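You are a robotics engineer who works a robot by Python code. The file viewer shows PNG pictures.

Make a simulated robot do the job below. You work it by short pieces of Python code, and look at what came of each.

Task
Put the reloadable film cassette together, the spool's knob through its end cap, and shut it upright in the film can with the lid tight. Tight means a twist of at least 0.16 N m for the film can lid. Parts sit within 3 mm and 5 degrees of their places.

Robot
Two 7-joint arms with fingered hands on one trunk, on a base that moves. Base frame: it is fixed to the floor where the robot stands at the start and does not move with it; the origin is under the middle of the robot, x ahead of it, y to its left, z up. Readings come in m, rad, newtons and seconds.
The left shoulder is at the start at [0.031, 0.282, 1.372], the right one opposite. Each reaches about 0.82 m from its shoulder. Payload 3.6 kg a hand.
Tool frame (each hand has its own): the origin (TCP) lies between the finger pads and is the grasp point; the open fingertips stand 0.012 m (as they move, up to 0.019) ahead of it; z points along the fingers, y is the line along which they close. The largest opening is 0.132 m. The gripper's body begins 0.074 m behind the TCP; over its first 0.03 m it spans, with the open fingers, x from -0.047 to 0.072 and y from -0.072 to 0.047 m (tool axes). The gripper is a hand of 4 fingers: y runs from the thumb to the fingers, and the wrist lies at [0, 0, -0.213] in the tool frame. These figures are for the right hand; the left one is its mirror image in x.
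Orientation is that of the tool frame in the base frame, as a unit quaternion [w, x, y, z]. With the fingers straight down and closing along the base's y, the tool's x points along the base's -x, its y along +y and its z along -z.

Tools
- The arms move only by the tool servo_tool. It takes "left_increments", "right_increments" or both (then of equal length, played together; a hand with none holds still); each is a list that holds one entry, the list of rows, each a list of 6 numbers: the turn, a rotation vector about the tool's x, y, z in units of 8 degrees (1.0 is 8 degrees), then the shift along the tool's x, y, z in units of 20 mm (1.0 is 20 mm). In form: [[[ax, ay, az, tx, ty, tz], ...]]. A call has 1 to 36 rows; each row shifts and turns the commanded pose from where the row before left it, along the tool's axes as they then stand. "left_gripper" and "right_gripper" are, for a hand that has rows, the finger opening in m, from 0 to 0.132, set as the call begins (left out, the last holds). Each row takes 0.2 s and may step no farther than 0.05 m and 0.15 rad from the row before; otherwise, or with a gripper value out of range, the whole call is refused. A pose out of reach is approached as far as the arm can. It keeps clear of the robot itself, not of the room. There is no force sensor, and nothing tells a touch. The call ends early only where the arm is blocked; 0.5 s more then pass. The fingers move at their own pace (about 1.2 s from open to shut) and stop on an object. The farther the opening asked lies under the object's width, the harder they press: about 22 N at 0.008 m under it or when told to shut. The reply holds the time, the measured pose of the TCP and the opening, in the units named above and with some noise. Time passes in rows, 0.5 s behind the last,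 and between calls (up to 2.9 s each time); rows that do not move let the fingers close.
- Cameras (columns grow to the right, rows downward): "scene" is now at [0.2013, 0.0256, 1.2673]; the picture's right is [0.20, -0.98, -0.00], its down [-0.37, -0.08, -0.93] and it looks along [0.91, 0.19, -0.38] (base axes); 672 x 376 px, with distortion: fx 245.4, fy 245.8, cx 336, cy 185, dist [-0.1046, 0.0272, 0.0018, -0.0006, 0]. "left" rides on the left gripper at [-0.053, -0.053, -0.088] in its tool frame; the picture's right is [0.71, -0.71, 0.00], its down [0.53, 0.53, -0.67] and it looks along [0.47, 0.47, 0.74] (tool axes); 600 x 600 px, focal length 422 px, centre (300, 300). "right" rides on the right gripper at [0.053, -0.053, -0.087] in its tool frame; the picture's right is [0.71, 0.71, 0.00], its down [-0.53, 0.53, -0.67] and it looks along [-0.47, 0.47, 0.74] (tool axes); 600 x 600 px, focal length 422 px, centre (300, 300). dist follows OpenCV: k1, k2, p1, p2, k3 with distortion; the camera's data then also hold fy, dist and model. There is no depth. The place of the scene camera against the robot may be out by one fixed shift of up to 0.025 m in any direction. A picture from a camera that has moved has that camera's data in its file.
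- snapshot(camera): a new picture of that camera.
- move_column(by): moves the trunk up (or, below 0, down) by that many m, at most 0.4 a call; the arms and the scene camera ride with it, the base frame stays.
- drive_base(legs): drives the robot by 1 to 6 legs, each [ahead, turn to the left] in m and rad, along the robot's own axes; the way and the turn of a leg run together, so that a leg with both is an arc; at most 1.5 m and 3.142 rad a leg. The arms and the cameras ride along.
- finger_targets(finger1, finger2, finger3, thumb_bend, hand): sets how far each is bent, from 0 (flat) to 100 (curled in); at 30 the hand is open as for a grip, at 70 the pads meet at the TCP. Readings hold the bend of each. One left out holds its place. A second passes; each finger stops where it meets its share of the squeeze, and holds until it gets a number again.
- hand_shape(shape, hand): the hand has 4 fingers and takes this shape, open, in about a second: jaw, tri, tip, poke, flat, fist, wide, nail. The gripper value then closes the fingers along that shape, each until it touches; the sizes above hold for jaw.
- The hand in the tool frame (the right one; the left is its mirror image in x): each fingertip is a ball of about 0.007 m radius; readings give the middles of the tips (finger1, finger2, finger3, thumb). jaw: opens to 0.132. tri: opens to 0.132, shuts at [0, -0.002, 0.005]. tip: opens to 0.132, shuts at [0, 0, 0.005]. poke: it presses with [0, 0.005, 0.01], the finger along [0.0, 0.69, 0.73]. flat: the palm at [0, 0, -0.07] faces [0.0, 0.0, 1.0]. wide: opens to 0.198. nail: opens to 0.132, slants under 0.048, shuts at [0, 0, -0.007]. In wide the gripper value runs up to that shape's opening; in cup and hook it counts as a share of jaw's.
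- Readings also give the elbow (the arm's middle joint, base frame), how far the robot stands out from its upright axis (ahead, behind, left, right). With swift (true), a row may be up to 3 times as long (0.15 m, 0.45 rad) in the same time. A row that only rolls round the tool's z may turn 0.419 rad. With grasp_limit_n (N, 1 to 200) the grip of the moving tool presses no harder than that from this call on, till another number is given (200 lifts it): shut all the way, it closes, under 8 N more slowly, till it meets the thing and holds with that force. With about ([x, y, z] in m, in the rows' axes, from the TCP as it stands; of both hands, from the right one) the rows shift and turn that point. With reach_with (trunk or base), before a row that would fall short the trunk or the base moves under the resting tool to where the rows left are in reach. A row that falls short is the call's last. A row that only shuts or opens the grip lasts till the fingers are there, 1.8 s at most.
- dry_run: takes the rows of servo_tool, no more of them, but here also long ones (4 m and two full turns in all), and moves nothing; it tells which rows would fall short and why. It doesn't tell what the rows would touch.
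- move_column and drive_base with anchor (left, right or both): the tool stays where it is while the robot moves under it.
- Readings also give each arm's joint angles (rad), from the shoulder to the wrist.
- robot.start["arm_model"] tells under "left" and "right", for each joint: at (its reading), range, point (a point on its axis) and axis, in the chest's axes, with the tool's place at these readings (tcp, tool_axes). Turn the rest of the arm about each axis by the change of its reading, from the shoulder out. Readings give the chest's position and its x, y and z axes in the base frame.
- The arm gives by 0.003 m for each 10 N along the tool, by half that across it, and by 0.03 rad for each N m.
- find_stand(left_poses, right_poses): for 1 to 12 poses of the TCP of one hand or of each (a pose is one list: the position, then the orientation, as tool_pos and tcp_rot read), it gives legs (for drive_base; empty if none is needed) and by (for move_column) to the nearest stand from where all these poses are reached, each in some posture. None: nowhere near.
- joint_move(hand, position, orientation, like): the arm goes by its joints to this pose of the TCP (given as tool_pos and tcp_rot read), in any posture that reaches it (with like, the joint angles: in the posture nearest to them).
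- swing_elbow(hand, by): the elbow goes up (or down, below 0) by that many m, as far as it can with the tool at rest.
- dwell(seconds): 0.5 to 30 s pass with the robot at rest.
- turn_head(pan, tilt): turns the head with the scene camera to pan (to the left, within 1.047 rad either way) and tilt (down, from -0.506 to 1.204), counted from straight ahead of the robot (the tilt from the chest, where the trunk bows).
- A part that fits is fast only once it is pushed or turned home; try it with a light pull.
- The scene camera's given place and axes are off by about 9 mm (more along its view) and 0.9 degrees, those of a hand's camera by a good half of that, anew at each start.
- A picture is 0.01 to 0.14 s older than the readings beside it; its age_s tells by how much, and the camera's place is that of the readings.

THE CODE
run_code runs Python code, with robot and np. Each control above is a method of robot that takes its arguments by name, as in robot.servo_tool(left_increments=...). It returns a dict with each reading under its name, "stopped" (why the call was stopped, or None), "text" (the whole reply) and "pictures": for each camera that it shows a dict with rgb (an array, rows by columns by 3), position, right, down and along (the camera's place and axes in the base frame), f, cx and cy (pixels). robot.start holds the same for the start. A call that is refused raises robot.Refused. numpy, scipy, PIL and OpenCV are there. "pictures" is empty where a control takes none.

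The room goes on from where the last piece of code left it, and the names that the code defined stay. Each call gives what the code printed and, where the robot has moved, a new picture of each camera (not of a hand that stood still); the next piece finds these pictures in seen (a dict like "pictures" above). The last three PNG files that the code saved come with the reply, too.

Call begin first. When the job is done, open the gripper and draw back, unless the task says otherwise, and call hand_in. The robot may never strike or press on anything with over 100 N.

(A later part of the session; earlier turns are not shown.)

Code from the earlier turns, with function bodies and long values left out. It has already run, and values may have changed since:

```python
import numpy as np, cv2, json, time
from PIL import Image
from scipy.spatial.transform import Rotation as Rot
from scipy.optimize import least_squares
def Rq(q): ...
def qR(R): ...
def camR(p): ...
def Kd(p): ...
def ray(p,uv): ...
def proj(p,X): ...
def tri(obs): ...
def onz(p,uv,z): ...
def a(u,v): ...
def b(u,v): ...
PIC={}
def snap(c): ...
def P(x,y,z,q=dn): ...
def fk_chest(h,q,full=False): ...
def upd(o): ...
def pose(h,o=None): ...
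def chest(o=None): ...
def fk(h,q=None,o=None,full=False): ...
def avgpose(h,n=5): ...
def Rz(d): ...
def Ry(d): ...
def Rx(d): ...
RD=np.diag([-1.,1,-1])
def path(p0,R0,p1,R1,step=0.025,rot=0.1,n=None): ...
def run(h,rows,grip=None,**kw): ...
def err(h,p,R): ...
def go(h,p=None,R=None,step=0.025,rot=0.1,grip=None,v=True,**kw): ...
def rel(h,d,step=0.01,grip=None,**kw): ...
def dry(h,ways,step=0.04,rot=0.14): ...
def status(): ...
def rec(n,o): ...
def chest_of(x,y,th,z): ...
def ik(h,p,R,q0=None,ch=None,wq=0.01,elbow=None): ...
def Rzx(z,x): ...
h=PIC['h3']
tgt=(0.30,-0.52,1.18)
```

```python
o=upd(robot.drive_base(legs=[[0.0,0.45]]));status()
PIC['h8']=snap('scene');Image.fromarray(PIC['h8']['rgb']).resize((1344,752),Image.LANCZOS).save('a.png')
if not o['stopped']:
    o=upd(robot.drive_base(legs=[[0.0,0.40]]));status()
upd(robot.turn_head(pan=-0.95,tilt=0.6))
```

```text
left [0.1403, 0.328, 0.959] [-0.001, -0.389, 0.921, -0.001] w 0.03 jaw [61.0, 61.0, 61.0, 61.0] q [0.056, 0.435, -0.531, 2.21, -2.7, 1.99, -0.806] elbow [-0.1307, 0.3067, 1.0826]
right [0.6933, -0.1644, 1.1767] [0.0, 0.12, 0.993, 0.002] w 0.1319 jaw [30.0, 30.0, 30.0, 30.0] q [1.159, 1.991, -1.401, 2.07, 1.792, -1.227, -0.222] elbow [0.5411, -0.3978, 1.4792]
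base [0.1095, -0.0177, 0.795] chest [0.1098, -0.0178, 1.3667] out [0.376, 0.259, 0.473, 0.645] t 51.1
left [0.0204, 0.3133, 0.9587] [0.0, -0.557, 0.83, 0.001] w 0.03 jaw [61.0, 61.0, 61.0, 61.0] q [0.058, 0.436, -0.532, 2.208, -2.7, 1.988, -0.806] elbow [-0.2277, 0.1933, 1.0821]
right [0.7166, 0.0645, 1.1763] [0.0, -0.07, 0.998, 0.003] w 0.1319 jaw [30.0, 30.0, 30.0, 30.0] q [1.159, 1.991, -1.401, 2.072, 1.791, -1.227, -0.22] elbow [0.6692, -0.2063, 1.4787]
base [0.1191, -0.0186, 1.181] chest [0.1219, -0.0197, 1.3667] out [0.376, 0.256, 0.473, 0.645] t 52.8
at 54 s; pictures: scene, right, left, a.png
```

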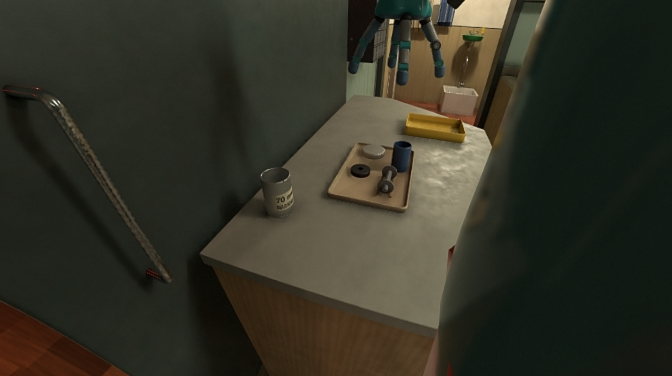

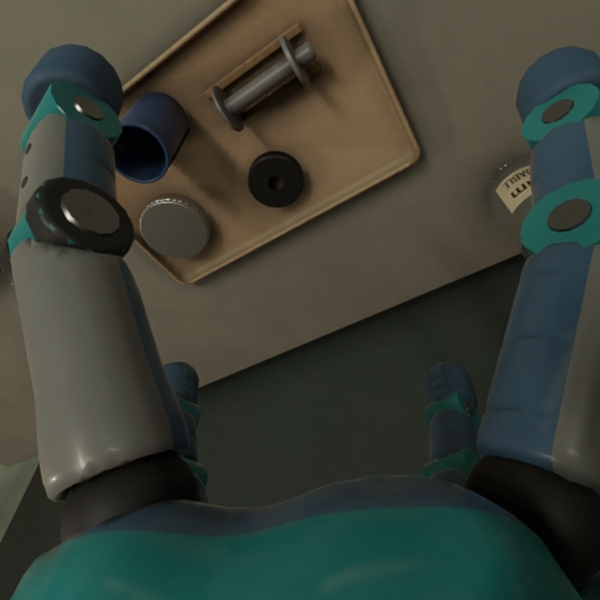

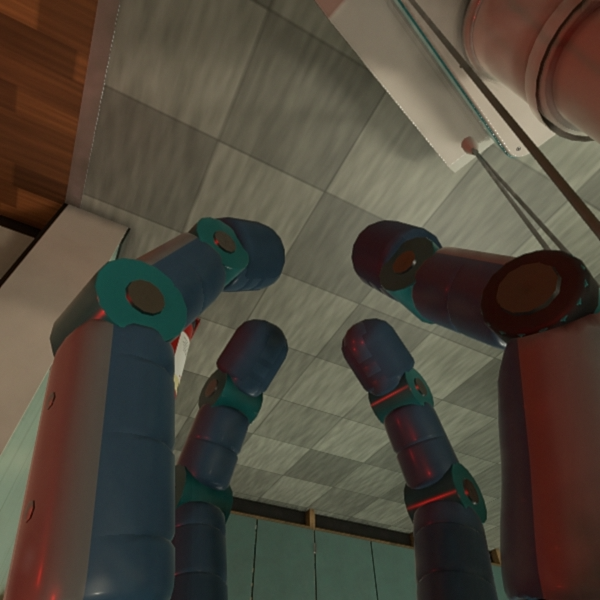

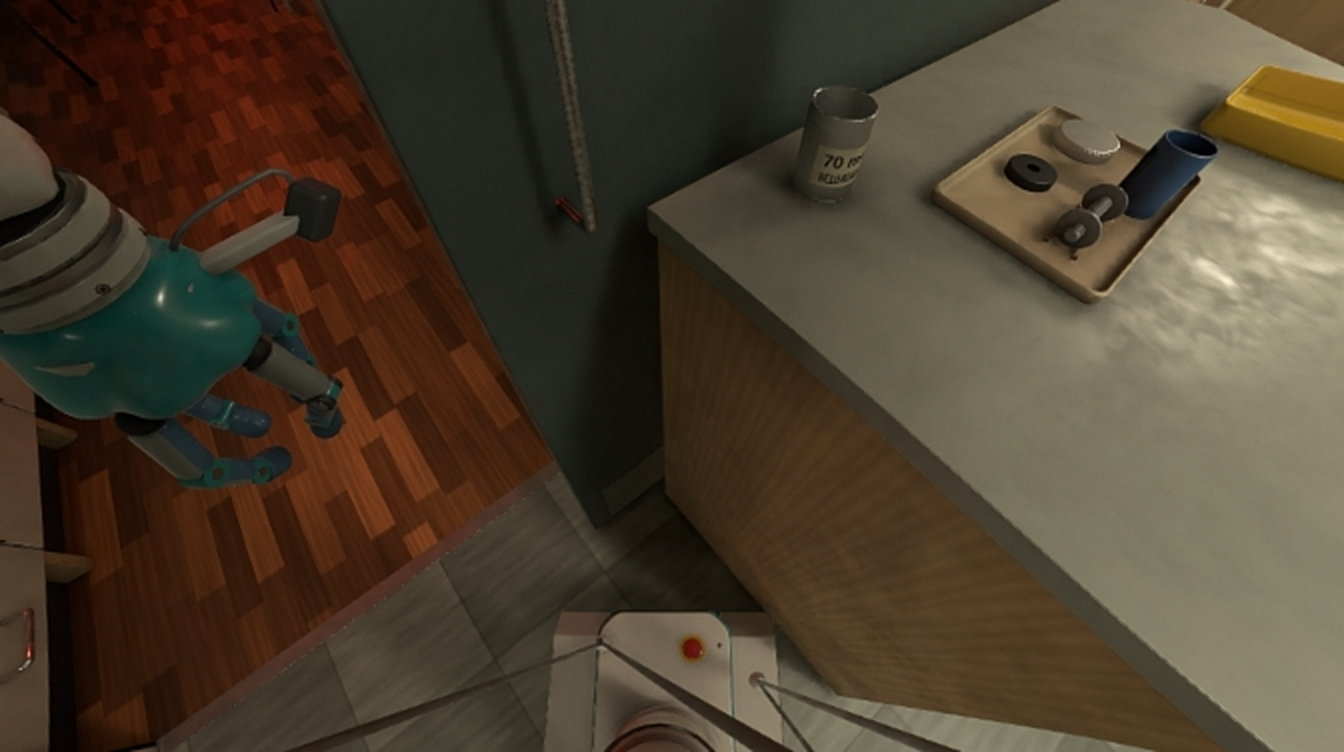

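```python
PIC['r2']=seen['right']
o=upd(robot.move_column(by=-0.06));status()
VIEWS=[]
def shot(h,name=None):
    o=upd(robot.dwell(seconds=0.5));p=dict(snap(h));p['tcp'],p['R']=pose(h);p['hand']=h
    p['tips']=np.array(o[h+'_fingertips']);p['q']=o[h+'_joint angles']
    if name: PIC[name]=p
    return p
def lookpose(T,yaw,z,off=0.0):
    R=Rz(yaw)@RD;al=R@np.array([-0.47,0.47,0.74]);c=R@np.array([0.053,-0.053,-0.087])
    d=(T[2]-(z+c[2]))/al[2];return np.array(T)-al*d-c,R
T=np.array([0.81,0.085,0.92])
plan=[]
q=None
for yaw,z in [(0,1.07),(-45,1.07),(-90,1.07),(-130,1.06),(45,1.07),(90,1.07),(135,1.06)]:
    p,R=lookpose(T,yaw,z);p=p+R@np.array([-0.02,0.02,0])
    q,e,er,el=ik('right',p,R);print(yaw,p,q.round(2),round(e*1000,1),round(er,1));plan.append((p,R))
```

```text
left [0.0202, 0.3143, 0.8995] [-0.001, -0.558, 0.83, -0.001] w 0.03 jaw [61.0, 61.0, 61.0, 61.0] q [0.401, 0.815, -0.963, 2.225, -2.363, 1.667, -0.342] elbow [-0.268, 0.3079, 1.1056]
right [0.718, 0.0659, 1.1163] [0.0, -0.073, 0.997, 0.004] w 0.1319 jaw [30.0, 30.0, 30.0, 30.0] q [0.712, 2.004, -0.969, 2.059, 1.84, -1.19, -0.232] elbow [0.6654, -0.2027, 1.4269]
base [0.119, -0.0186, 1.181] chest [0.1221, -0.019, 1.3066] out [0.377, 0.261, 0.556, 0.643] t 55.7
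0 [0.7325 0.0075 1.07  ] [ 0.61  2.1  -1.14  2.08  1.83 -0.95 -0.23] 0.0 0.0
-45 [0.7004 0.085  1.07  ] [ 0.69  1.86 -1.    2.07  1.69 -1.16  0.83] 0.0 0.0
-90 [0.7325 0.1625 1.07  ] [ 0.88  1.59 -1.04  1.77  1.65 -1.34  1.58] 0.0 0.0
-130 [0.8012 0.1853 1.06  ] [ 0.95  1.47 -1.1   1.42  1.66 -1.37  2.04] 0.0 0.0
45 [ 0.81   -0.0246  1.07  ] [ 0.63  2.07 -1.24  1.78  1.98 -0.97 -1.35] 0.0 0.0
90 [0.8875 0.0075 1.07  ] [ 0.57  1.82 -1.02  1.35  1.95 -1.2  -2.28] 0.0 0.0
135 [0.9107 0.085  1.06  ] [ 0.58  1.49 -0.65  1.11  1.58 -1.46 -2.98] 6.1 1.3
at 56 s; pictures: scene, right, left
```

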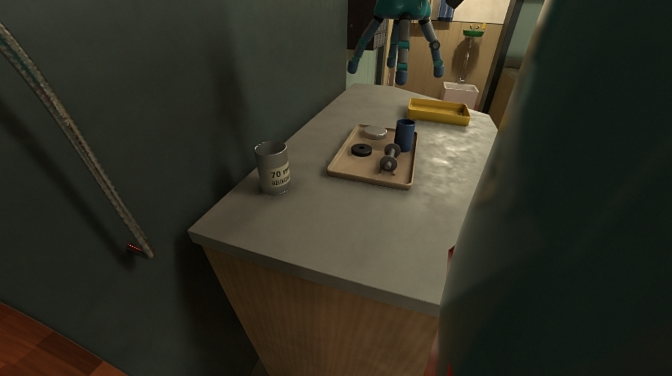

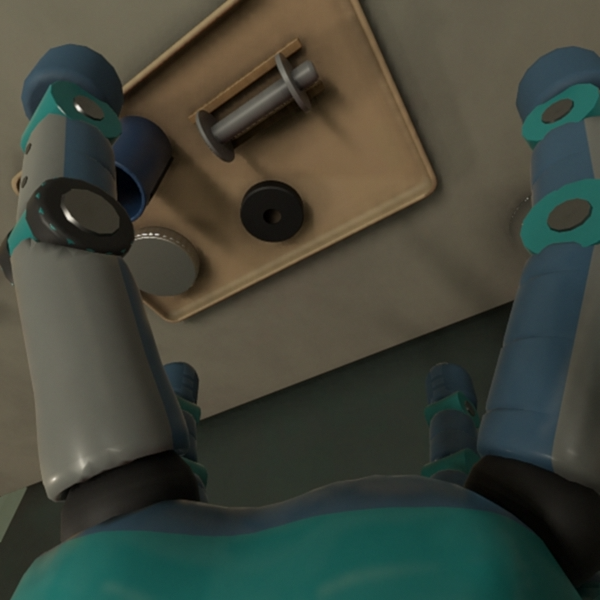

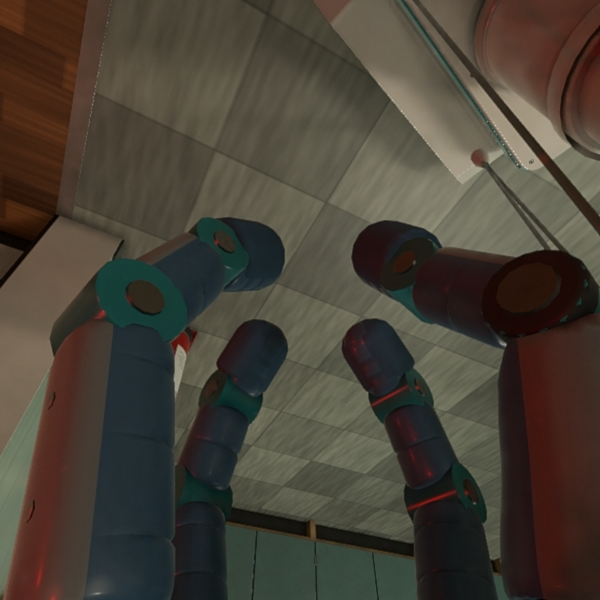

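```python
shot('right','c0')
for i,k in enumerate([3,2,1,0,4,5]):
    p,R=plan[k]
    if i==0: go('right',plan[1][0],plan[1][1],rot=.12)
    go('right',p,R,rot=.12);shot('right','c%d'%(i+1))
def grid(names,fn,sz=None,n=3):
    ims=[PIC[k]['rgb'] if isinstance(k,str) else k for k in names]
    if sz: ims=[cv2.resize(x,(sz,sz),interpolation=cv2.INTER_CUBIC) for x in ims]
    while len(ims)%n: ims.append(np.zeros_like(ims[0]))
    Image.fromarray(np.vstack([np.hstack(ims[i:i+n]) for i in range(0,len(ims),n)])).save(fn)
grid(['c%d'%i for i in range(1,7)],'a.png');status()
```

```text
right at [0.7009 0.0851 1.0697] err mm [-0.5 -0.1  0.3] deg [0.15 0.06 0.28] w 0.1319
right at [0.7996 0.1843 1.06  ] err mm [1.6 1.  0. ] deg [-0.37 -0.3   0.2 ] w 0.1319
right at [0.7322 0.1622 1.0702] err mm [ 0.3  0.3 -0.2] deg [ 0.16  0.   -0.32] w 0.1319
right at [0.7009 0.0852 1.0697] err mm [-0.5 -0.2  0.3] deg [-0.06  0.15  0.03] w 0.1319
right at [0.7333 0.0068 1.0697] err mm [-0.8  0.7  0.3] deg [-0.11 -0.11  0.  ] w 0.1319
right at [ 0.8097 -0.0254  1.0732] err mm [ 0.3  0.8 -3.2] deg [ 0.21  0.09 -0.18] w 0.1319
right at [0.8862 0.0081 1.0686] err mm [ 1.3 -0.6  1.4] deg [-0.08 -0.24  0.16] w 0.1319
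left [0.0204, 0.3146, 0.899] [0.0, -0.559, 0.829, 0.0] w 0.03 jaw [61.0, 61.0, 61.0, 61.0] q [0.4, 0.815, -0.962, 2.224, -2.363, 1.667, -0.346] elbow [-0.2674, 0.3044, 1.1096]
right [0.8867, 0.0077, 1.0689] [0.0, -0.705, 0.709, 0.002] w 0.1319 jaw [30.0, 30.0, 30.0, 30.0] q [0.609, 1.822, -1.07, 1.349, 1.96, -1.192, -2.285] elbow [0.6899, -0.1807, 1.3783]
base [0.119, -0.0186, 1.181] chest [0.122, -0.0188, 1.3065] out [0.392, 0.259, 0.556, 0.797] t 73.5
at 73 s; pictures: scene, right, a.png
```

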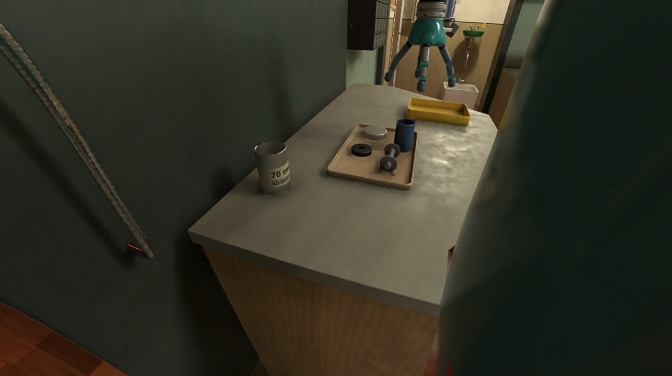

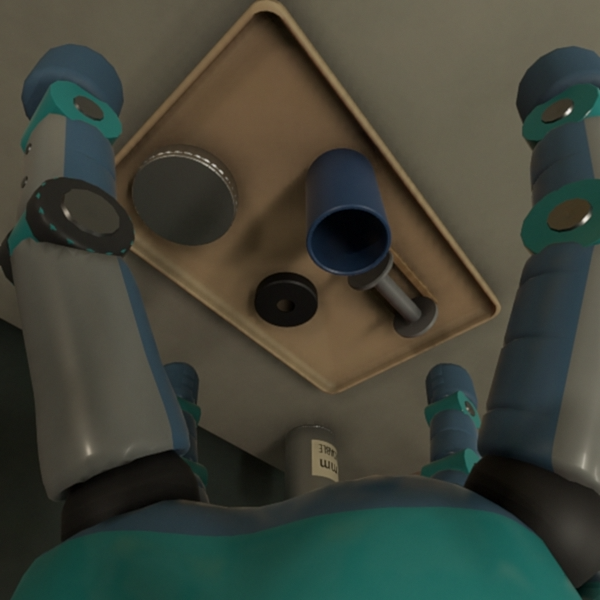

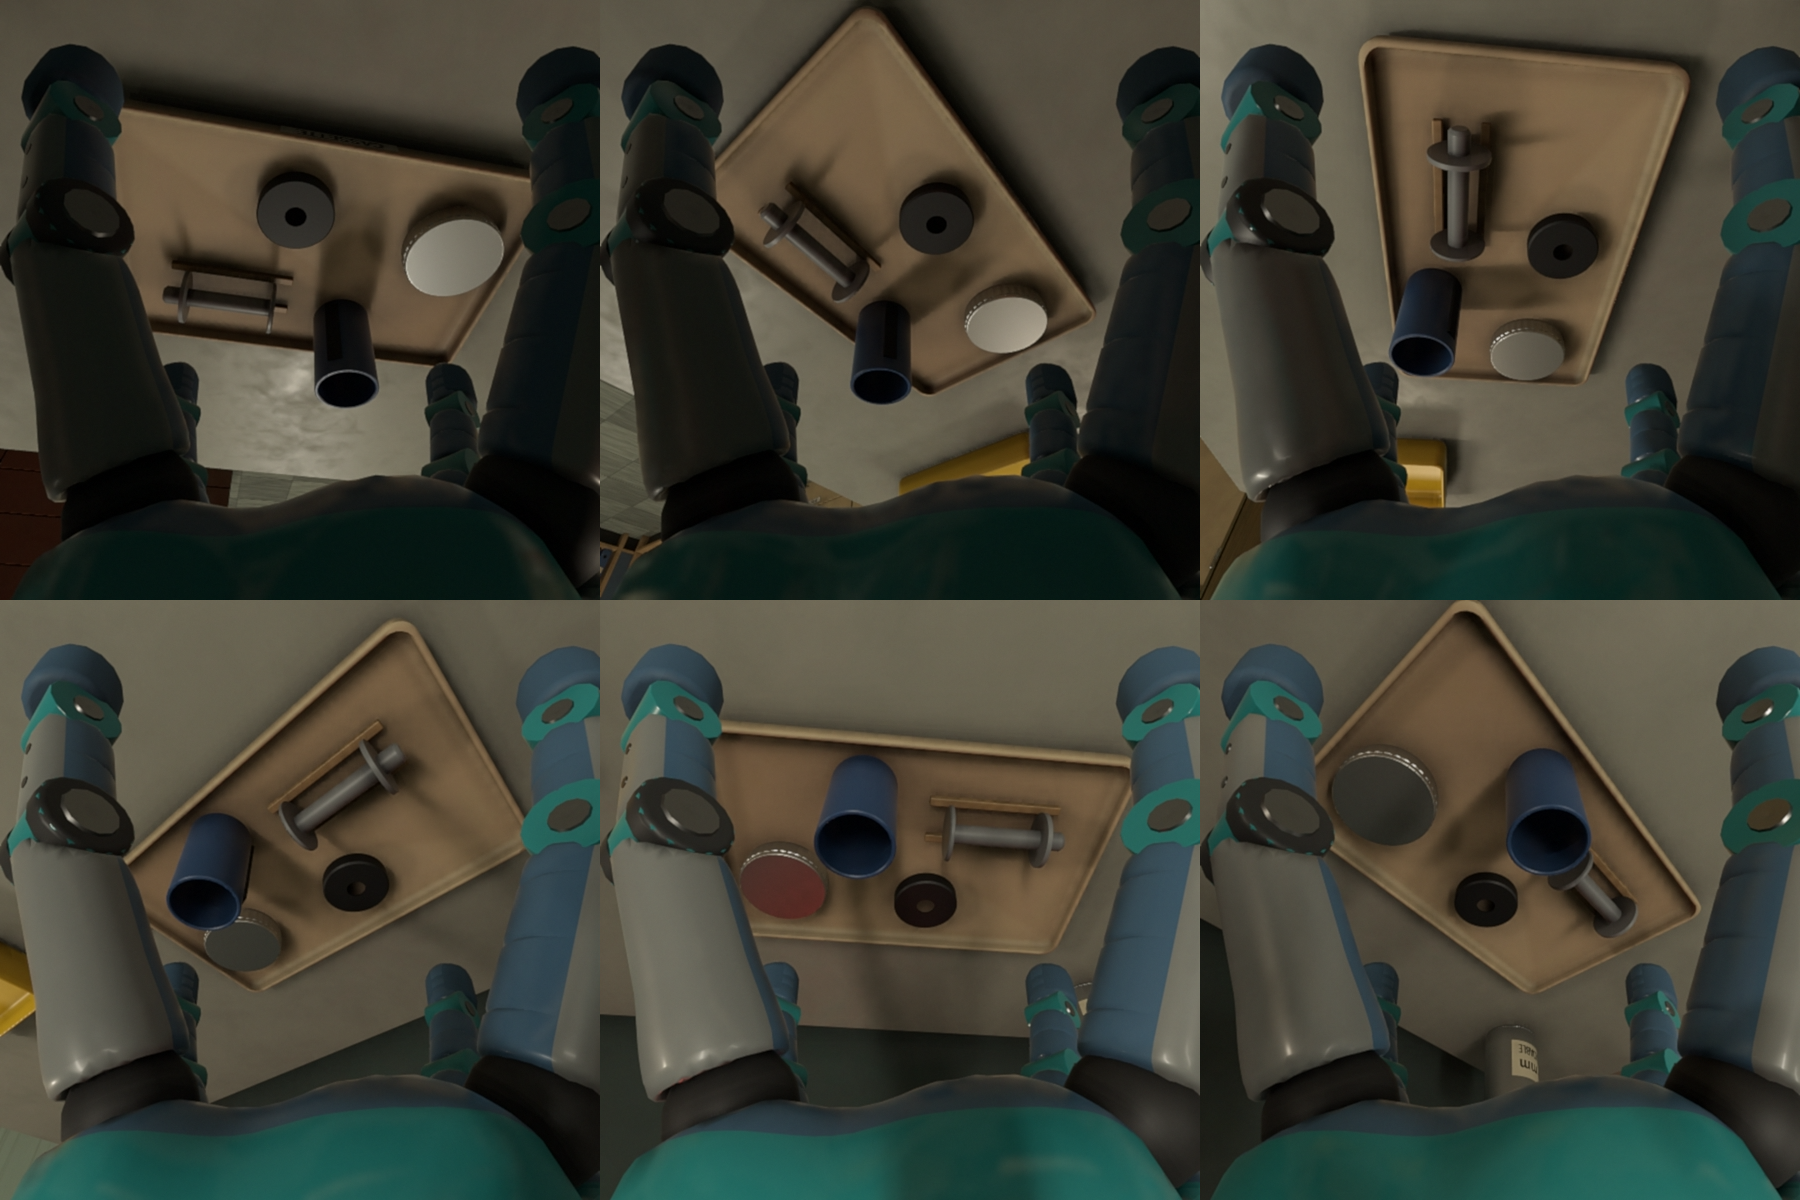

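```python
def crop(p,u0,v0,w,h,k,gam=0.7):
    im=p['rgb'] if isinstance(p,dict) else p
    M=np.array([[k,0,-u0*k+ (k-1)/2],[0,k,-v0*k+(k-1)/2]],float)
    x=cv2.warpAffine(im,M,(int(w*k),int(h*k)),flags=cv2.INTER_CUBIC)
    return (255*(x/255.)**gam).astype(np.uint8)
def save(x,fn): Image.fromarray(x).save(fn)
save(crop(PIC['c1'],140,150,380,270,4,.6),'a.png')
save(crop(PIC['c5'],130,140,350,200,4.5,.7),'b.png')
```

```text
at 73 s; pictures: a.png, b.png
```

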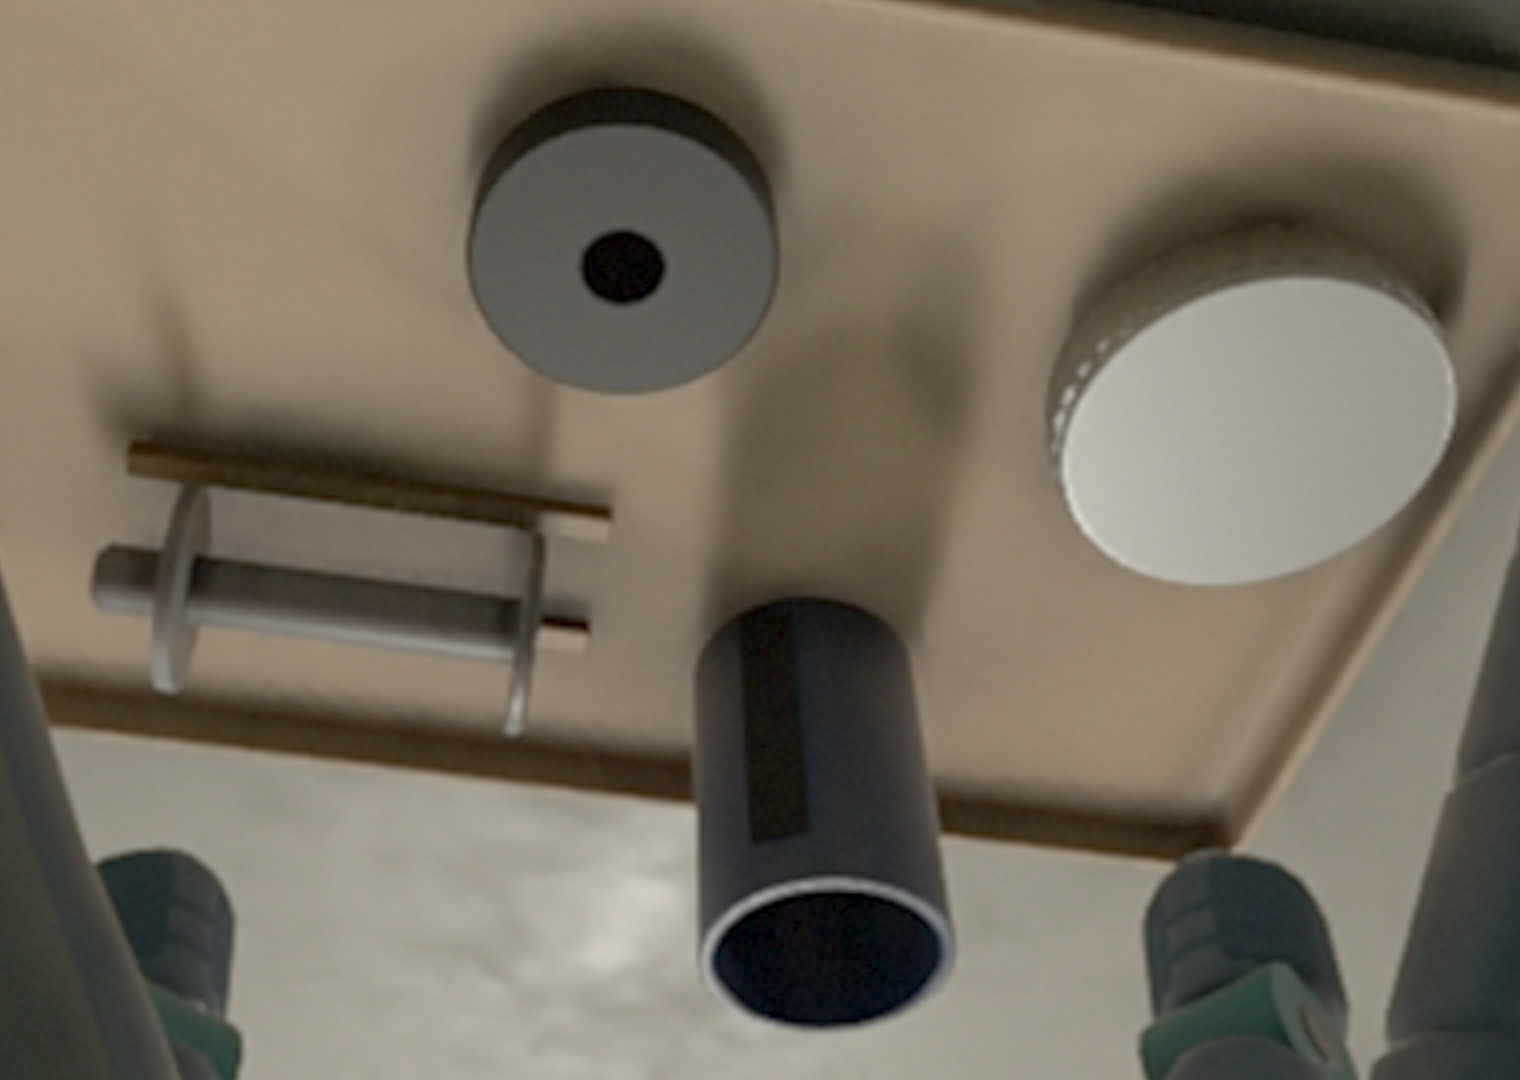

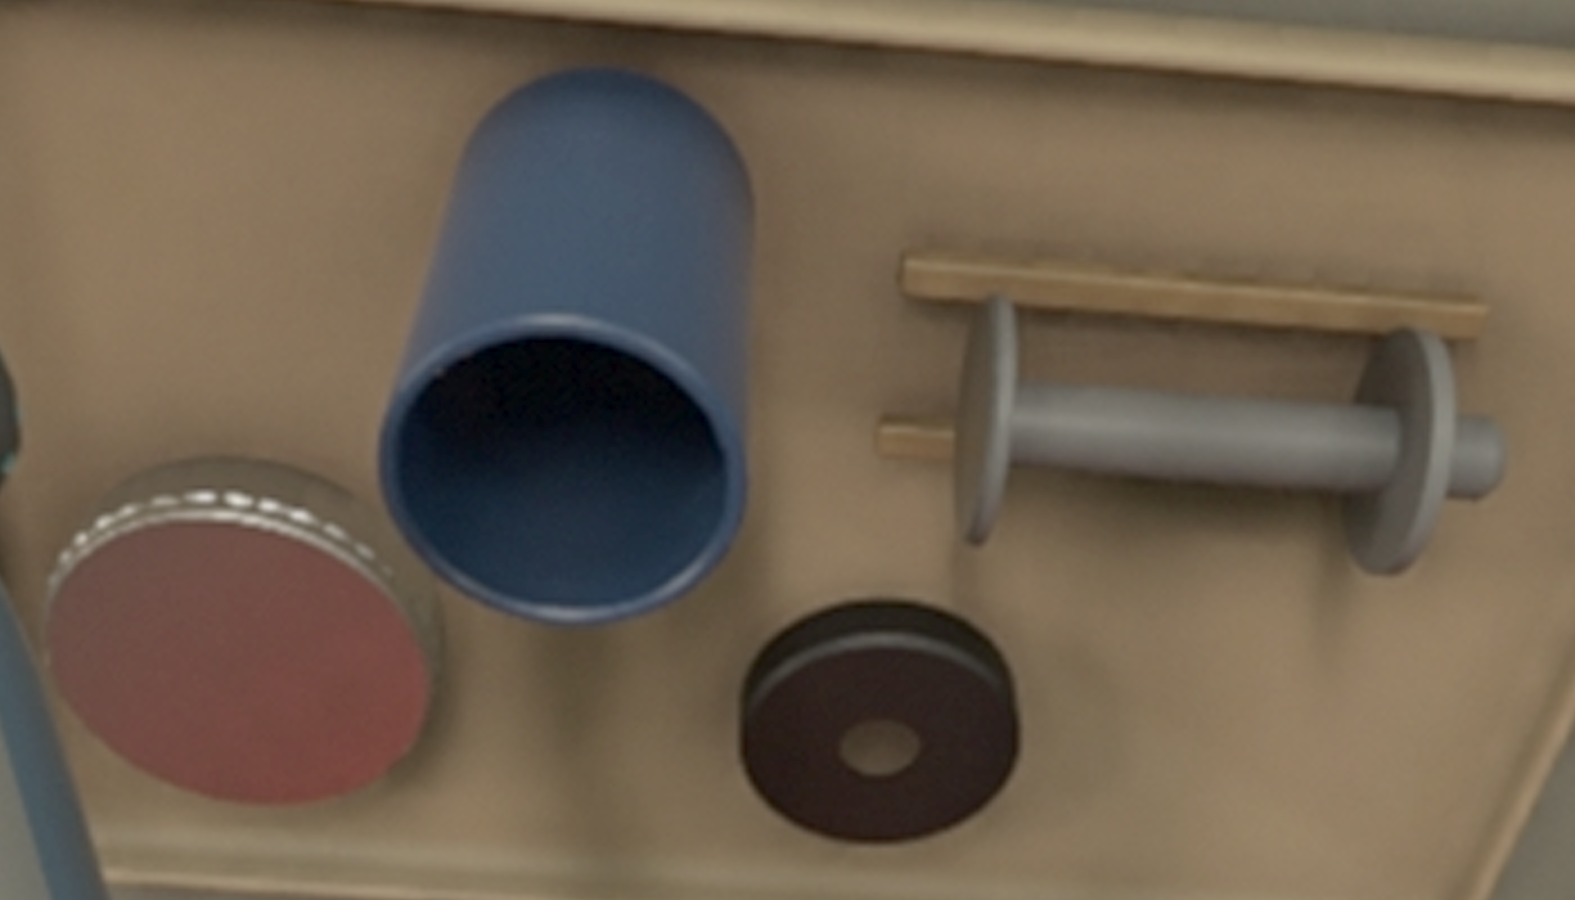

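```python
from scipy.ndimage import map_coordinates, gaussian_filter
CAL={'right':np.zeros(6),'left':np.zeros(6)}
def cam(p,cal=None,d=None):
    # corrected camera: rotation, position
    h=p.get('hand');cal=CAL.get(h,np.zeros(6)) if cal is None else cal
    R=camR(p);u,_,vt=np.linalg.svd(R);R=u@vt
    o=np.array(p['position'],float)+R@cal[3:];R=R@Rot.from_rotvec(cal[:3]).as_matrix()
    if d is not None: o=o+d[3:];R=Rot.from_rotvec(d[:3]).as_matrix()@R
    return R,o
def pj(p,X,cal=None,d=None):
    R,o=cam(p,cal,d);c=(np.atleast_2d(X)-o)@R
    if 'dist' in p:
        K,dd=Kd(p);return cv2.projectPoints(c,np.zeros(3),np.zeros(3),K,dd)[0][:,0]
    return c[:,:2]/c[:,2:]*p['f']+[p['cx']+PP,p['cy']+PP]
PP=-0.5
def cray(p,uv,cal=None):
    R,o=cam(p,cal);v=R@np.array([(uv[0]-p['cx']-PP)/p['f'],(uv[1]-p['cy']-PP)/p['f'],1]);return o,v/np.linalg.norm(v)
def ctri(obs):
    A=np.zeros((3,3));b=np.zeros(3);rs=[]
    for p,uv in obs:
        o,v=cray(p,uv);M=np.eye(3)-np.outer(v,v);A+=M;b+=M@o;rs.append((o,M))
    X=np.linalg.solve(A,b)
    return X,np.array([np.linalg.norm(M@(X-o))*1000 for o,M in rs]).round(1)
def conz(p,uv,z):
    o,v=cray(p,uv);return o+v*(z-o[2])/v[2]
names=['c0','c1','c2','c3','c4','c5','c6']
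man={'cap':{'c0':(272,216),'c1':(295.5,216.5),'c2':(336,224),'c3':(362,252),'c4':(356,288),'c5':(325.5,306),'c6':(285.5,305)},
 'lid':{'c1':(454,257),'c2':(406,324),'c3':(327,356),'c5':(183,287),'c6':(183,201)},
 'shell':{'c1':(346,388),'c2':(281,385),'c3':(222,355),'c4':(204,302),'c5':(255,244),'c6':(348.5,241)}}
for k,v in man.items(): print(k,*ctri([(PIC[n],uv) for n,uv in v.items()]))
def f(x):
    r_=[]
    for i,(k,v) in enumerate(man.items()):
        for n,uv in v.items(): r_+=list(pj(PIC[n],x[6+3*i:9+3*i],x[:6])[0]-uv)
    return np.r_[r_,x[:3]/0.01,x[3:6]/0.005]
x0=np.r_[np.zeros(6),np.concatenate([ctri([(PIC[n],uv) for n,uv in v.items()])[0] for v in man.values()])]
s_=least_squares(f,x0);print(s_.x,np.abs(s_.fun).round(1));CAL['right']=s_.x[:6]
for n in names: print(n,(PIC[n]['position']-PIC[n]['tcp'])@PIC[n]['R'],PIC[n]['along']@PIC[n]['R'],PIC[n]['right']@PIC[n]['R'])
```

```text
cap [0.7954 0.126  0.9176] [5.4 7.9 5.6 3.2 3.7 4.6 6.9]
lid [0.9043 0.105  0.9198] [5.4 4.  4.  5.9 7.1]
shell [0.8398 0.0301 0.9735] [5.9 5.2 3.8 4.6 4.8 6.6]
[ 0.0147 -0.0051 -0.0062 -0.0043 -0.0023 -0.0029  0.7968  0.1242  0.9052  0.9086  0.1038  0.9073  0.8415  0.0261  0.9649] [0.4 0.3 0.3 0.6 0.5 1.5 0.2 0.9 1.2 1.5 0.2 0.4 0.7 0.4 0.4 1.  1.6 0.8 0.1 0.3 0.8 0.4 0.6 0.3 0.1 0.6 0.2 1.4 0.3 0.9 0.7 2.2 0.7 0.3 0.  0.4 1.5 0.5 0.6
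 0.9 0.5 0.6]
c0 [ 0.0529 -0.0534 -0.0872] [-0.4724  0.4727  0.7439] [ 0.7069  0.7072 -0.0005]
c1 [ 0.0553 -0.0531 -0.0876] [-0.4728  0.4716  0.7444] [0.7075 0.7067 0.0015]
c2 [ 0.0523 -0.0532 -0.0878] [-0.471   0.4734  0.7443] [ 0.708   0.7062 -0.0011]
c3 [ 0.0537 -0.053  -0.0881] [-0.4743  0.4721  0.7431] [0.7062 0.708  0.001 ]
c4 [ 0.055  -0.0539 -0.0869] [-0.4746  0.4692  0.7447] [0.7051 0.7091 0.0026]
c5 [ 0.0512 -0.0539 -0.0865] [-0.473   0.4722  0.7439] [ 0.7059  0.7083 -0.0009]
c6 [ 0.053  -0.0557 -0.0871] [-0.471   0.4734  0.7444] [ 0.7076  0.7066 -0.0016]
at 73 s; pictures: none, as the robot has not moved
```

```python
CT=np.array([0.053,-0.053,-0.087]);AL=np.array([-0.4724,0.4724,0.7441])
def look(T,R,d): return np.array(T)-R@AL*d-R@CT
def tiltR(yaw,t):
    # t>0: camera looks more steeply down
    ax=np.array([0.7071,0.7071,0]);return Rz(yaw)@RD@Rot.from_rotvec(ax*np.deg2rad(t)).as_matrix()
T=np.array([0.82,0.08,0.92])
plan=[]
for yaw,t,d in [(30,40,.26),(-30,40,.26),(-80,35,.26),(-45,-20,.33),(0,-20,.33)]:
    R=tiltR(yaw,t);p=look(T,R,d)
    q,e,er,el=ik('right',p,R);print(yaw,t,p,R@AL,R[:,2],q.round(2),round(e*1000,1),round(er,1),'low',(p+R@np.array([[.08,0,.01],[-.08,0,.01],[0,.08,.01],[0,-.08,.01]]).T.reshape(3,4)[:,:].T.T[:,0])[2]);plan.append((p,R))
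    print('   lowest tip',min((p+R@np.array(v))[2] for v in [[.08,0,.01],[-.08,0,.01],[0,.08,.01],[0,-.08,.01]]))
```

```text
30 40 [0.8181 0.073  1.065 ] [ 0.0087  0.0323 -0.9994] [-0.1664 -0.6209 -0.766 ] [ 1.07  1.29 -1.34  1.01  1.61 -1.96 -1.01] 0.0 0.0 low 1.0937311560521403
   lowest tip 1.021008619878716
-30 40 [0.813  0.0781 1.065 ] [ 0.0323  0.0087 -0.9994] [-0.6209 -0.1664 -0.766 ] [ 0.99  1.26 -1.29  0.53  2.11 -1.99 -0.4 ] 0.0 0.0 low 1.0937311560521403
   lowest tip 1.021008619878716
-80 35 [0.8038 0.0914 1.0639] [ 0.0987 -0.0691 -0.9927] [-0.4698  0.329  -0.8192] [ 0.76  1.69 -1.28  1.2   2.59 -1.3   0.41] 0.0 0.0 low 1.0881046891233317
   lowest tip 1.0232124660165298
-45 -20 [0.629  0.08   1.0192] [ 0.8823 -0.     -0.4707] [ 0.342  -0.     -0.9397] [-1.05  2.43  0.44  2.35  1.1  -0.91  1.81] 0.0 0.0 low 0.9904796000071413
   lowest tip 0.9904796000071413
0 -20 [ 0.685  -0.055   1.0192] [ 0.6239  0.6239 -0.4707] [ 0.2418  0.2418 -0.9397] [-0.31  2.37 -0.93  2.44  2.84  0.34 -1.32] 0.0 0.0 low 0.9904796000071413
   lowest tip 0.9904796000071413
at 73 s; pictures: none, as the robot has not moved
```

```python
def safe_go(h,p,R,**kw):
    p0,R0=pose(h);rows=path(p0,R0,np.array(p,float),R,kw.get('step',.025),kw.get('rot',.1))
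    if len(rows)<=36:
        t=robot.dry_run(**{h+'_increments':[rows]})['text']
        if not t.startswith('every row is in reach'): print('NOT MOVED:',t);return None
    return go(h,p,R,**kw)
k=7
for yaw,t,d in [(45,33,.27),(-20,25,.27),(-80,33,.27),(-55,-14,.35)]:
    R=tiltR(yaw,t);p=look(T,R,d)
    if safe_go('right',p,R,rot=.12): shot('right','c%d'%k);k+=1
TC=np.array([.617,.27,.96])
for yaw,t,d in [(0,5,.23),(45,5,.23),(90,5,.23),(60,35,.23)]:
    R=tiltR(yaw,t);p=look(TC,R,d);print(p)
    if safe_go('right',p,R,rot=.12): shot('right','c%d'%k);k+=1
grid(['c%d'%i for i in range(7,k)],'a.png',450,4);status()
```

```text
right at [0.8208 0.0548 1.072 ] err mm [-0.8 -1.2  0.9] deg [ 0.02 -0.01 -0.38] w 0.1319
right at [0.7781 0.0598 1.0682] err mm [-1.1  0.2 -0.4] deg [-0.04  0.19  0.29] w 0.1319
right at [0.7978 0.0961 1.0715] err mm [ 0.6 -1.   1.4] deg [ 0.12 -0.11  0.05] w 0.1319
right at [0.6264 0.1144 1.0503] err mm [ 0.5 -0.3 -0.5] deg [-0.4   0.06 -0.06] w 0.1319
[0.5667 0.2197 1.0507]
right at [0.5673 0.2209 1.0495] err mm [-0.6 -1.2  1.2] deg [0.14 0.1  0.11] w 0.1319
[0.617  0.1989 1.0507]
right at [0.6167 0.1972 1.0516] err mm [ 0.3  1.7 -0.9] deg [ 0.    0.2  -0.23] w 0.1319
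[0.6673 0.2197 1.0507]
right at [0.6684 0.2211 1.0517] err mm [-1.1 -1.4 -1. ] deg [0.11 0.12 0.16] w 0.1319
[0.6212 0.2543 1.0741]
STOPPED: stopped in row 7 (right hand): the arm was blocked; the commanded pose is now the measured one
right at [0.6285 0.2478 1.0715] err mm [-7.3  6.5  2.6] deg [-3.46 -1.63 -3.61] w 0.1319
left [0.0217, 0.314, 0.8996] [0.0, -0.559, 0.829, 0.0] w 0.03 jaw [61.0, 61.0, 61.0, 61.0] q [0.393, 0.808, -0.974, 2.197, -2.381, 1.644, -0.356] elbow [-0.2682, 0.3034, 1.1128]
right [0.6285, 0.2478, 1.0715] [-0.066, -0.509, 0.818, -0.261] w 0.1319 jaw [30.0, 30.0, 30.0, 30.0] q [1.3, 0.967, -1.395, 1.435, 1.597, -1.89, -0.777] elbow [0.6586, 0.0802, 1.3196]
base [0.119, -0.0186, 1.181] chest [0.122, -0.0199, 1.3167] out [0.584, 0.257, 0.555, 0.532] t 94.1
at 94 s; pictures: scene, right, a.png
```

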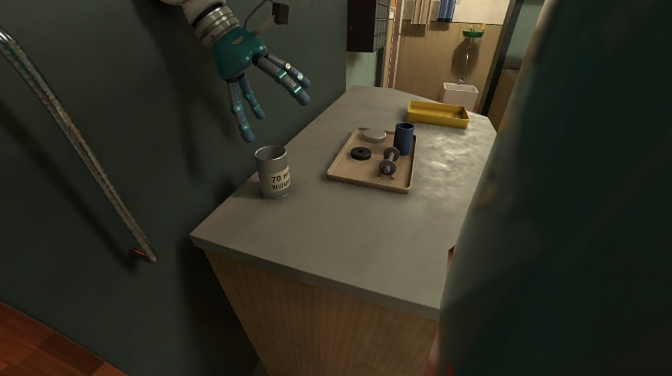

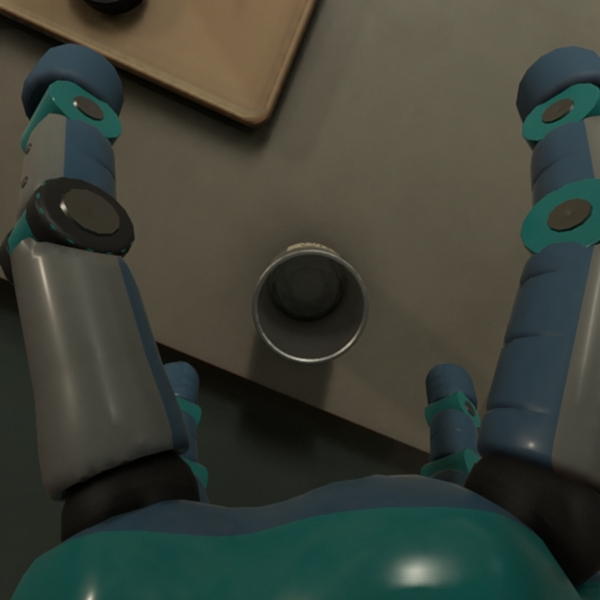

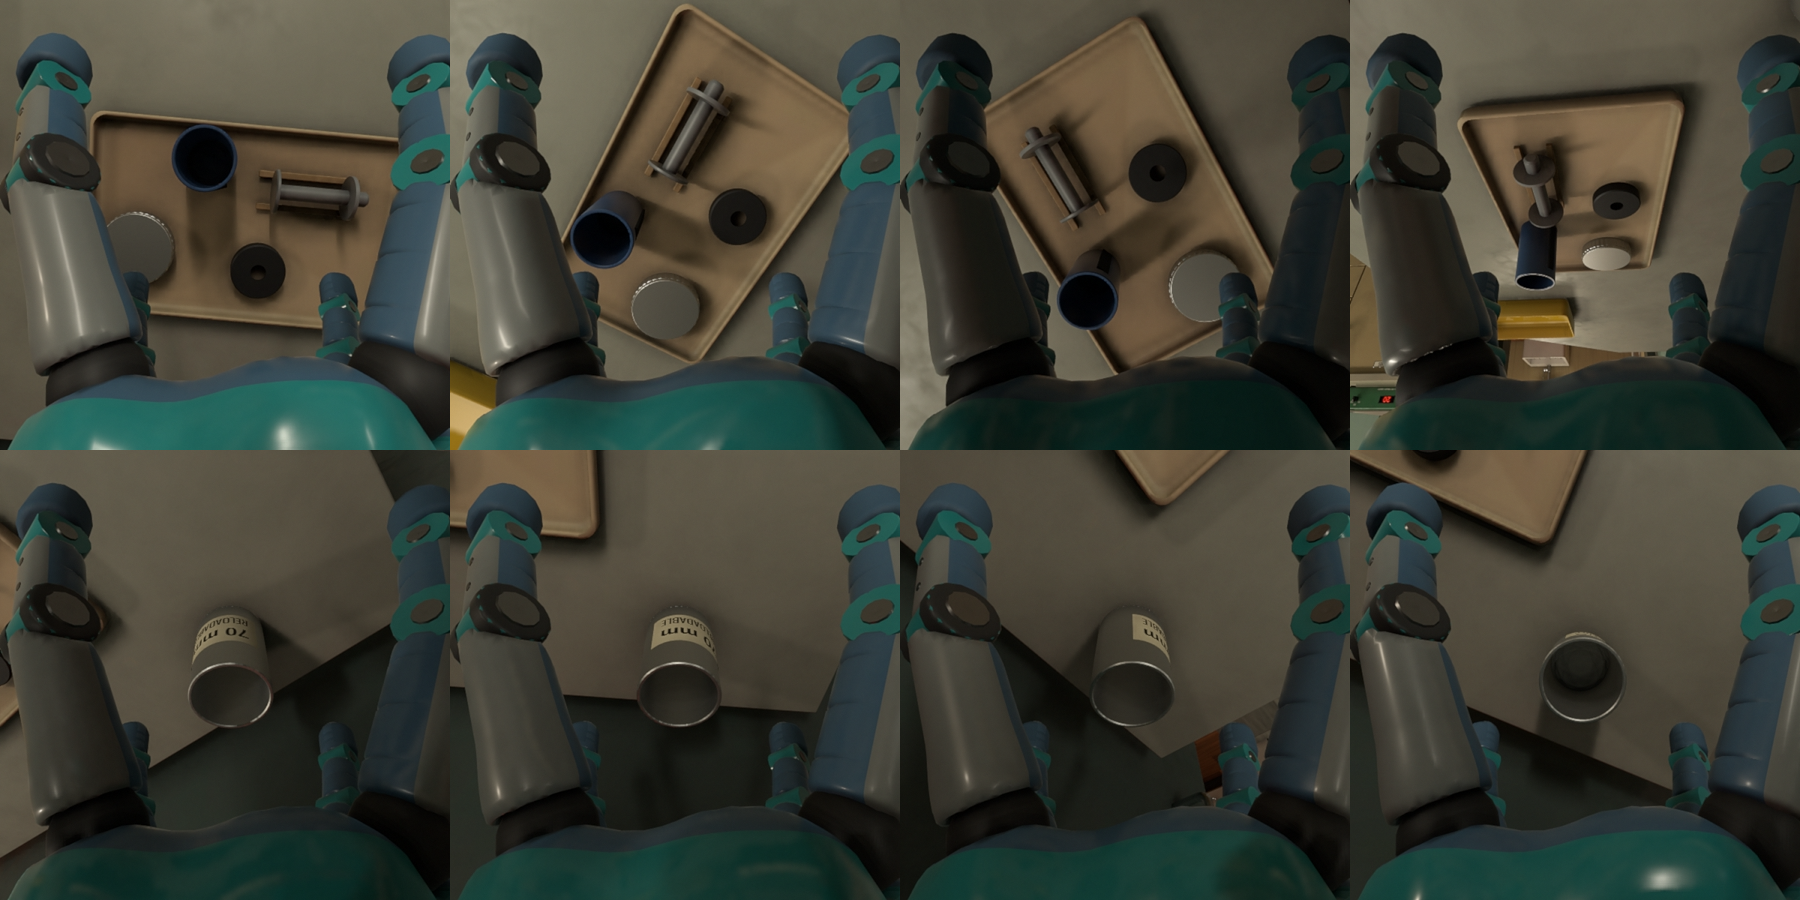

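```python
p,R=pose('right');print('wrist',p+R@np.array([0,0,-.213]))
R=tiltR(80,5);go('right',(0.65,0.18,1.08),R,rot=.1)
def door_gap(X): return (0.425-0.095*(X[0]-0.32))-X[1] if X[0]>0.2 else 1
def clear(h,p,R):
    w=p+R@np.array([0,0,-.213]);ct=CT*[1 if h=='right' else -1,1,1]
    g=min(door_gap(w)-.065,door_gap(p)-.08,door_gap(p+R@ct)-.04)
    return g
_go=go
def go(h,p=None,R=None,**kw):
    p0,R0=pose(h);p=p0 if p is None else np.array(p,float);R=R0 if R is None else R
    g=clear(h,p,R)
    if g<0.02: raise Exception('too near the door: %.3f'%g)
    return _go(h,p,R,**kw)
status()
```

```text
wrist [0.5949 0.353  1.2536]
right at [0.6505 0.1823 1.0801] err mm [-0.5 -2.3 -0.1] deg [ 0.06  0.02 -0.01] w 0.1319
left [0.0222, 0.3152, 0.8988] [0.0, -0.559, 0.829, 0.0] w 0.03 jaw [61.0, 61.0, 61.0, 61.0] q [0.394, 0.81, -0.969, 2.206, -2.374, 1.655, -0.354] elbow [-0.2689, 0.3027, 1.1101]
right [0.6505, 0.1823, 1.0801] [-0.004, -0.642, 0.765, -0.044] w 0.1319 jaw [30.0, 30.0, 30.0, 30.0] q [1.148, 1.508, -1.285, 1.986, 1.592, -1.408, -1.051] elbow [0.7038, -0.0762, 1.3638]
base [0.119, -0.0186, 1.181] chest [0.1235, -0.0167, 1.3133] out [0.465, 0.257, 0.555, 0.636] t 95.8
at 96 s; pictures: scene, right
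```

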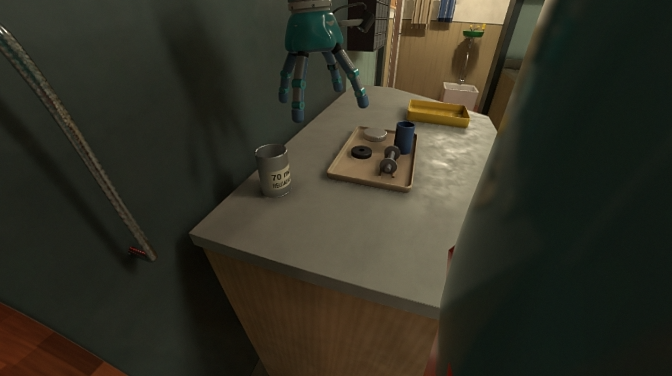

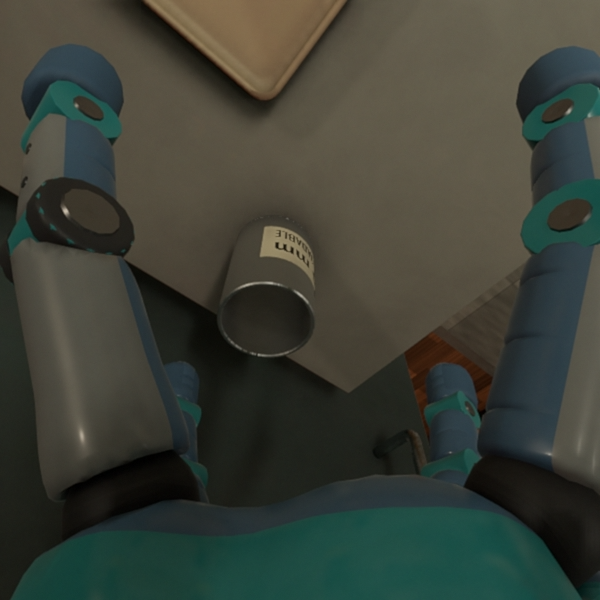

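```python
shot('right','c15')
from scipy.spatial import ConvexHull
MASK=np.ones((600,600),np.uint8)
cv2.fillPoly(MASK,[np.array([(0,240),(15,80),(55,38),(100,42),(128,80),(125,180),(138,240),(165,355),(203,357),(214,495),(330,478),(418,470),(420,365),(450,357),(485,375),(520,240),(512,70),(550,40),(600,40),(600,600),(0,600)])],0)
TH=np.linspace(0,2*np.pi,96,endpoint=False)
def circ(c,r,n=(0,0,1)):
    n=np.array(n,float);n=n/np.linalg.norm(n);a_=np.cross(n,[0.3,0.9,0.1]);a_/=np.linalg.norm(a_);b_=np.cross(n,a_)
    return np.array(c)+r*(np.outer(np.cos(TH),a_)+np.outer(np.sin(TH),b_))
def cyl(x,y,z0,z1,r): return np.vstack([circ((x,y,z0),r),circ((x,y,z1),r)])
def hull_samples(P,sp=2.5):
    v=ConvexHull(P).vertices;Q=P[v];E=np.roll(Q,-1,0)-Q;L=np.linalg.norm(E,axis=1);C=np.r_[0,np.cumsum(L)]
    s=np.arange(0,C[-1],sp);k=np.searchsorted(C,s,side='right')-1;w=(s-C[k])/L[k]
    N=np.c_[E[k,1],-E[k,0]]/L[k,None]
    return v[k],np.roll(v,-1)[k],w,N
def prep(p):
    if 'sm' not in p:
        p['sm']=np.dstack([gaussian_filter((p['rgb'][...,c]/255.)**0.7*255,0.6) for c in range(3)])
    return p['sm']
def find_edges(p,X,N,rng,thr=2.5,sign=0):
    im=prep(p);t=np.arange(-rng-.5,rng+.51,0.25);Tn=np.c_[-N[:,1],N[:,0]]
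    prof=0
    for dt in(-1,0,1):
        Q=X[:,None]+t[None,:,None]*N[:,None]+dt*Tn[:,None]
        prof=prof+np.stack([map_coordinates(im[...,c],[Q[...,1],Q[...,0]],order=1,mode='nearest') for c in range(3)],-1)/3
    D=prof[:,4:]-prof[:,:-4];tt=t[2:-2]
    G=np.linalg.norm(D,axis=2)/3**.5 if sign==0 else sign*D.mean(2)
    k=G.argmax(1);g=G.max(1);ok=(k>0)&(k<len(tt)-1)&(g>thr)
    W=np.clip(G-0.7*g[:,None],0,None)*(np.abs(tt[None]-tt[k][:,None])<=1.0)
    off=(W*tt).sum(1)/(W.sum(1)+1e-9)
    return X+off[:,None]*N,ok,g
def assoc(p,P3,rng,cal=None,d=None,occ=(),mask=None,sign=0,thr=2.5):
    P=pj(p,P3,cal,d);i,j,w,N=hull_samples(P);X=P[i]*(1-w[:,None])+P[j]*w[:,None]
    E,ok,g=find_edges(p,X,N,rng,thr,sign);H,W_=p['rgb'].shape[:2]
    ok&=(X[:,0]>4)&(X[:,0]<W_-5)&(X[:,1]>4)&(X[:,1]<H-5)
    m=mask if mask is not None else p.get('mask',MASK if p.get('hand')=='right' else None)
    if m is not None: ok&=m[np.clip(X[:,1],0,H-1).astype(int),np.clip(X[:,0],0,W_-1).astype(int)]>0
    for O in occ:
        Q=pj(p,O,cal,d);Q=Q[ConvexHull(Q).vertices].astype(np.float32)
        ok&=np.array([cv2.pointPolygonTest(Q,(float(x),float(y)),True)<-2 for x,y in X])
    return i[ok],j[ok],w[ok],N[ok],E[ok]
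def resid(p,P3,A,cal=None,d=None):
    i,j,w,N,E=A;P=pj(p,P3,cal,d);return ((E-P[i]*(1-w[:,None])-P[j]*w[:,None])*N).sum(1)
def overlay(p,curves,box=None,k=4,pts=None,gam=.65,d=None):
    if box is None:
        P=pj(p,np.vstack(curves),d=d);lo=P.min(0)-12;hi=P.max(0)+12;c=(lo+hi)/2;s=max(hi-lo);box=(c[0]-s/2,c[1]-s/2,s,s);k=k/s if k>20 else k
    x=crop(p,*box,k,gam).copy();f_=lambda P:(P-box[:2])*k+(k-1)/2
    for C in curves:
        P=f_(pj(p,C,d=d));P=P[ConvexHull(P).vertices] if len(P)>3 else P
        cv2.polylines(x,[(P*16).astype(np.int32)],True,(0,255,0),1,cv2.LINE_AA,4)
    if pts is not None:
        for e in f_(pts): cv2.circle(x,(int(e[0]*16),int(e[1]*16)),20,(255,0,0),-1,cv2.LINE_AA,4)
    return x
man['cap'].update({'c7':(344,363),'c8':(384,290),'c9':(343,231),'c10':(356,274)})
man['shell'].update({'c7':(272,210),'c8':(203,320),'c9':(250,400),'c10':(247,375)})
man['lid'].update({'c8':(287,411),'c10':(341,343)})
man['can']={'c11':(306,325),'c12':(305,325),'c13':(309,325),'c15':(267,319)}
x0=np.r_[CAL['right'],np.concatenate([ctri([(PIC[n],uv) for n,uv in v.items()])[0] for v in man.values()])]
s_=least_squares(f,x0);print(s_.x,np.abs(s_.fun).round(1));CAL['right']=s_.x[:6]
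```

```text
[ 0.0104 -0.0079 -0.0018 -0.0035  0.0036 -0.0088  0.7967  0.1244  0.9167  0.9074  0.1031  0.918   0.8411  0.0265  0.9755  0.6199  0.2692  0.9844] [0.6 0.2 1.  0.4 0.5 1.9 0.4 1.1 0.4 1.7 0.3 0.1 0.7 1.1 0.2 2.  1.6 2.6 0.1 0.6 0.3 0.4 1.3 0.5 1.  1.8 0.  1.4 0.1 1.  1.3 0.5 1.9 3.4 1.5 0.8 0.  0.3 0.4
 1.7 0.1 0.8 0.7 2.6 0.4 0.  0.1 0.1 0.7 0.2 1.9 0.4 0.1 0.9 0.1 0.7 1.5 0.9 0.5 0.6 2.1 0.6 1.  1.3 1.  0.8 0.2 0.7 0.7 1.8]
at 96 s; pictures: scene
```

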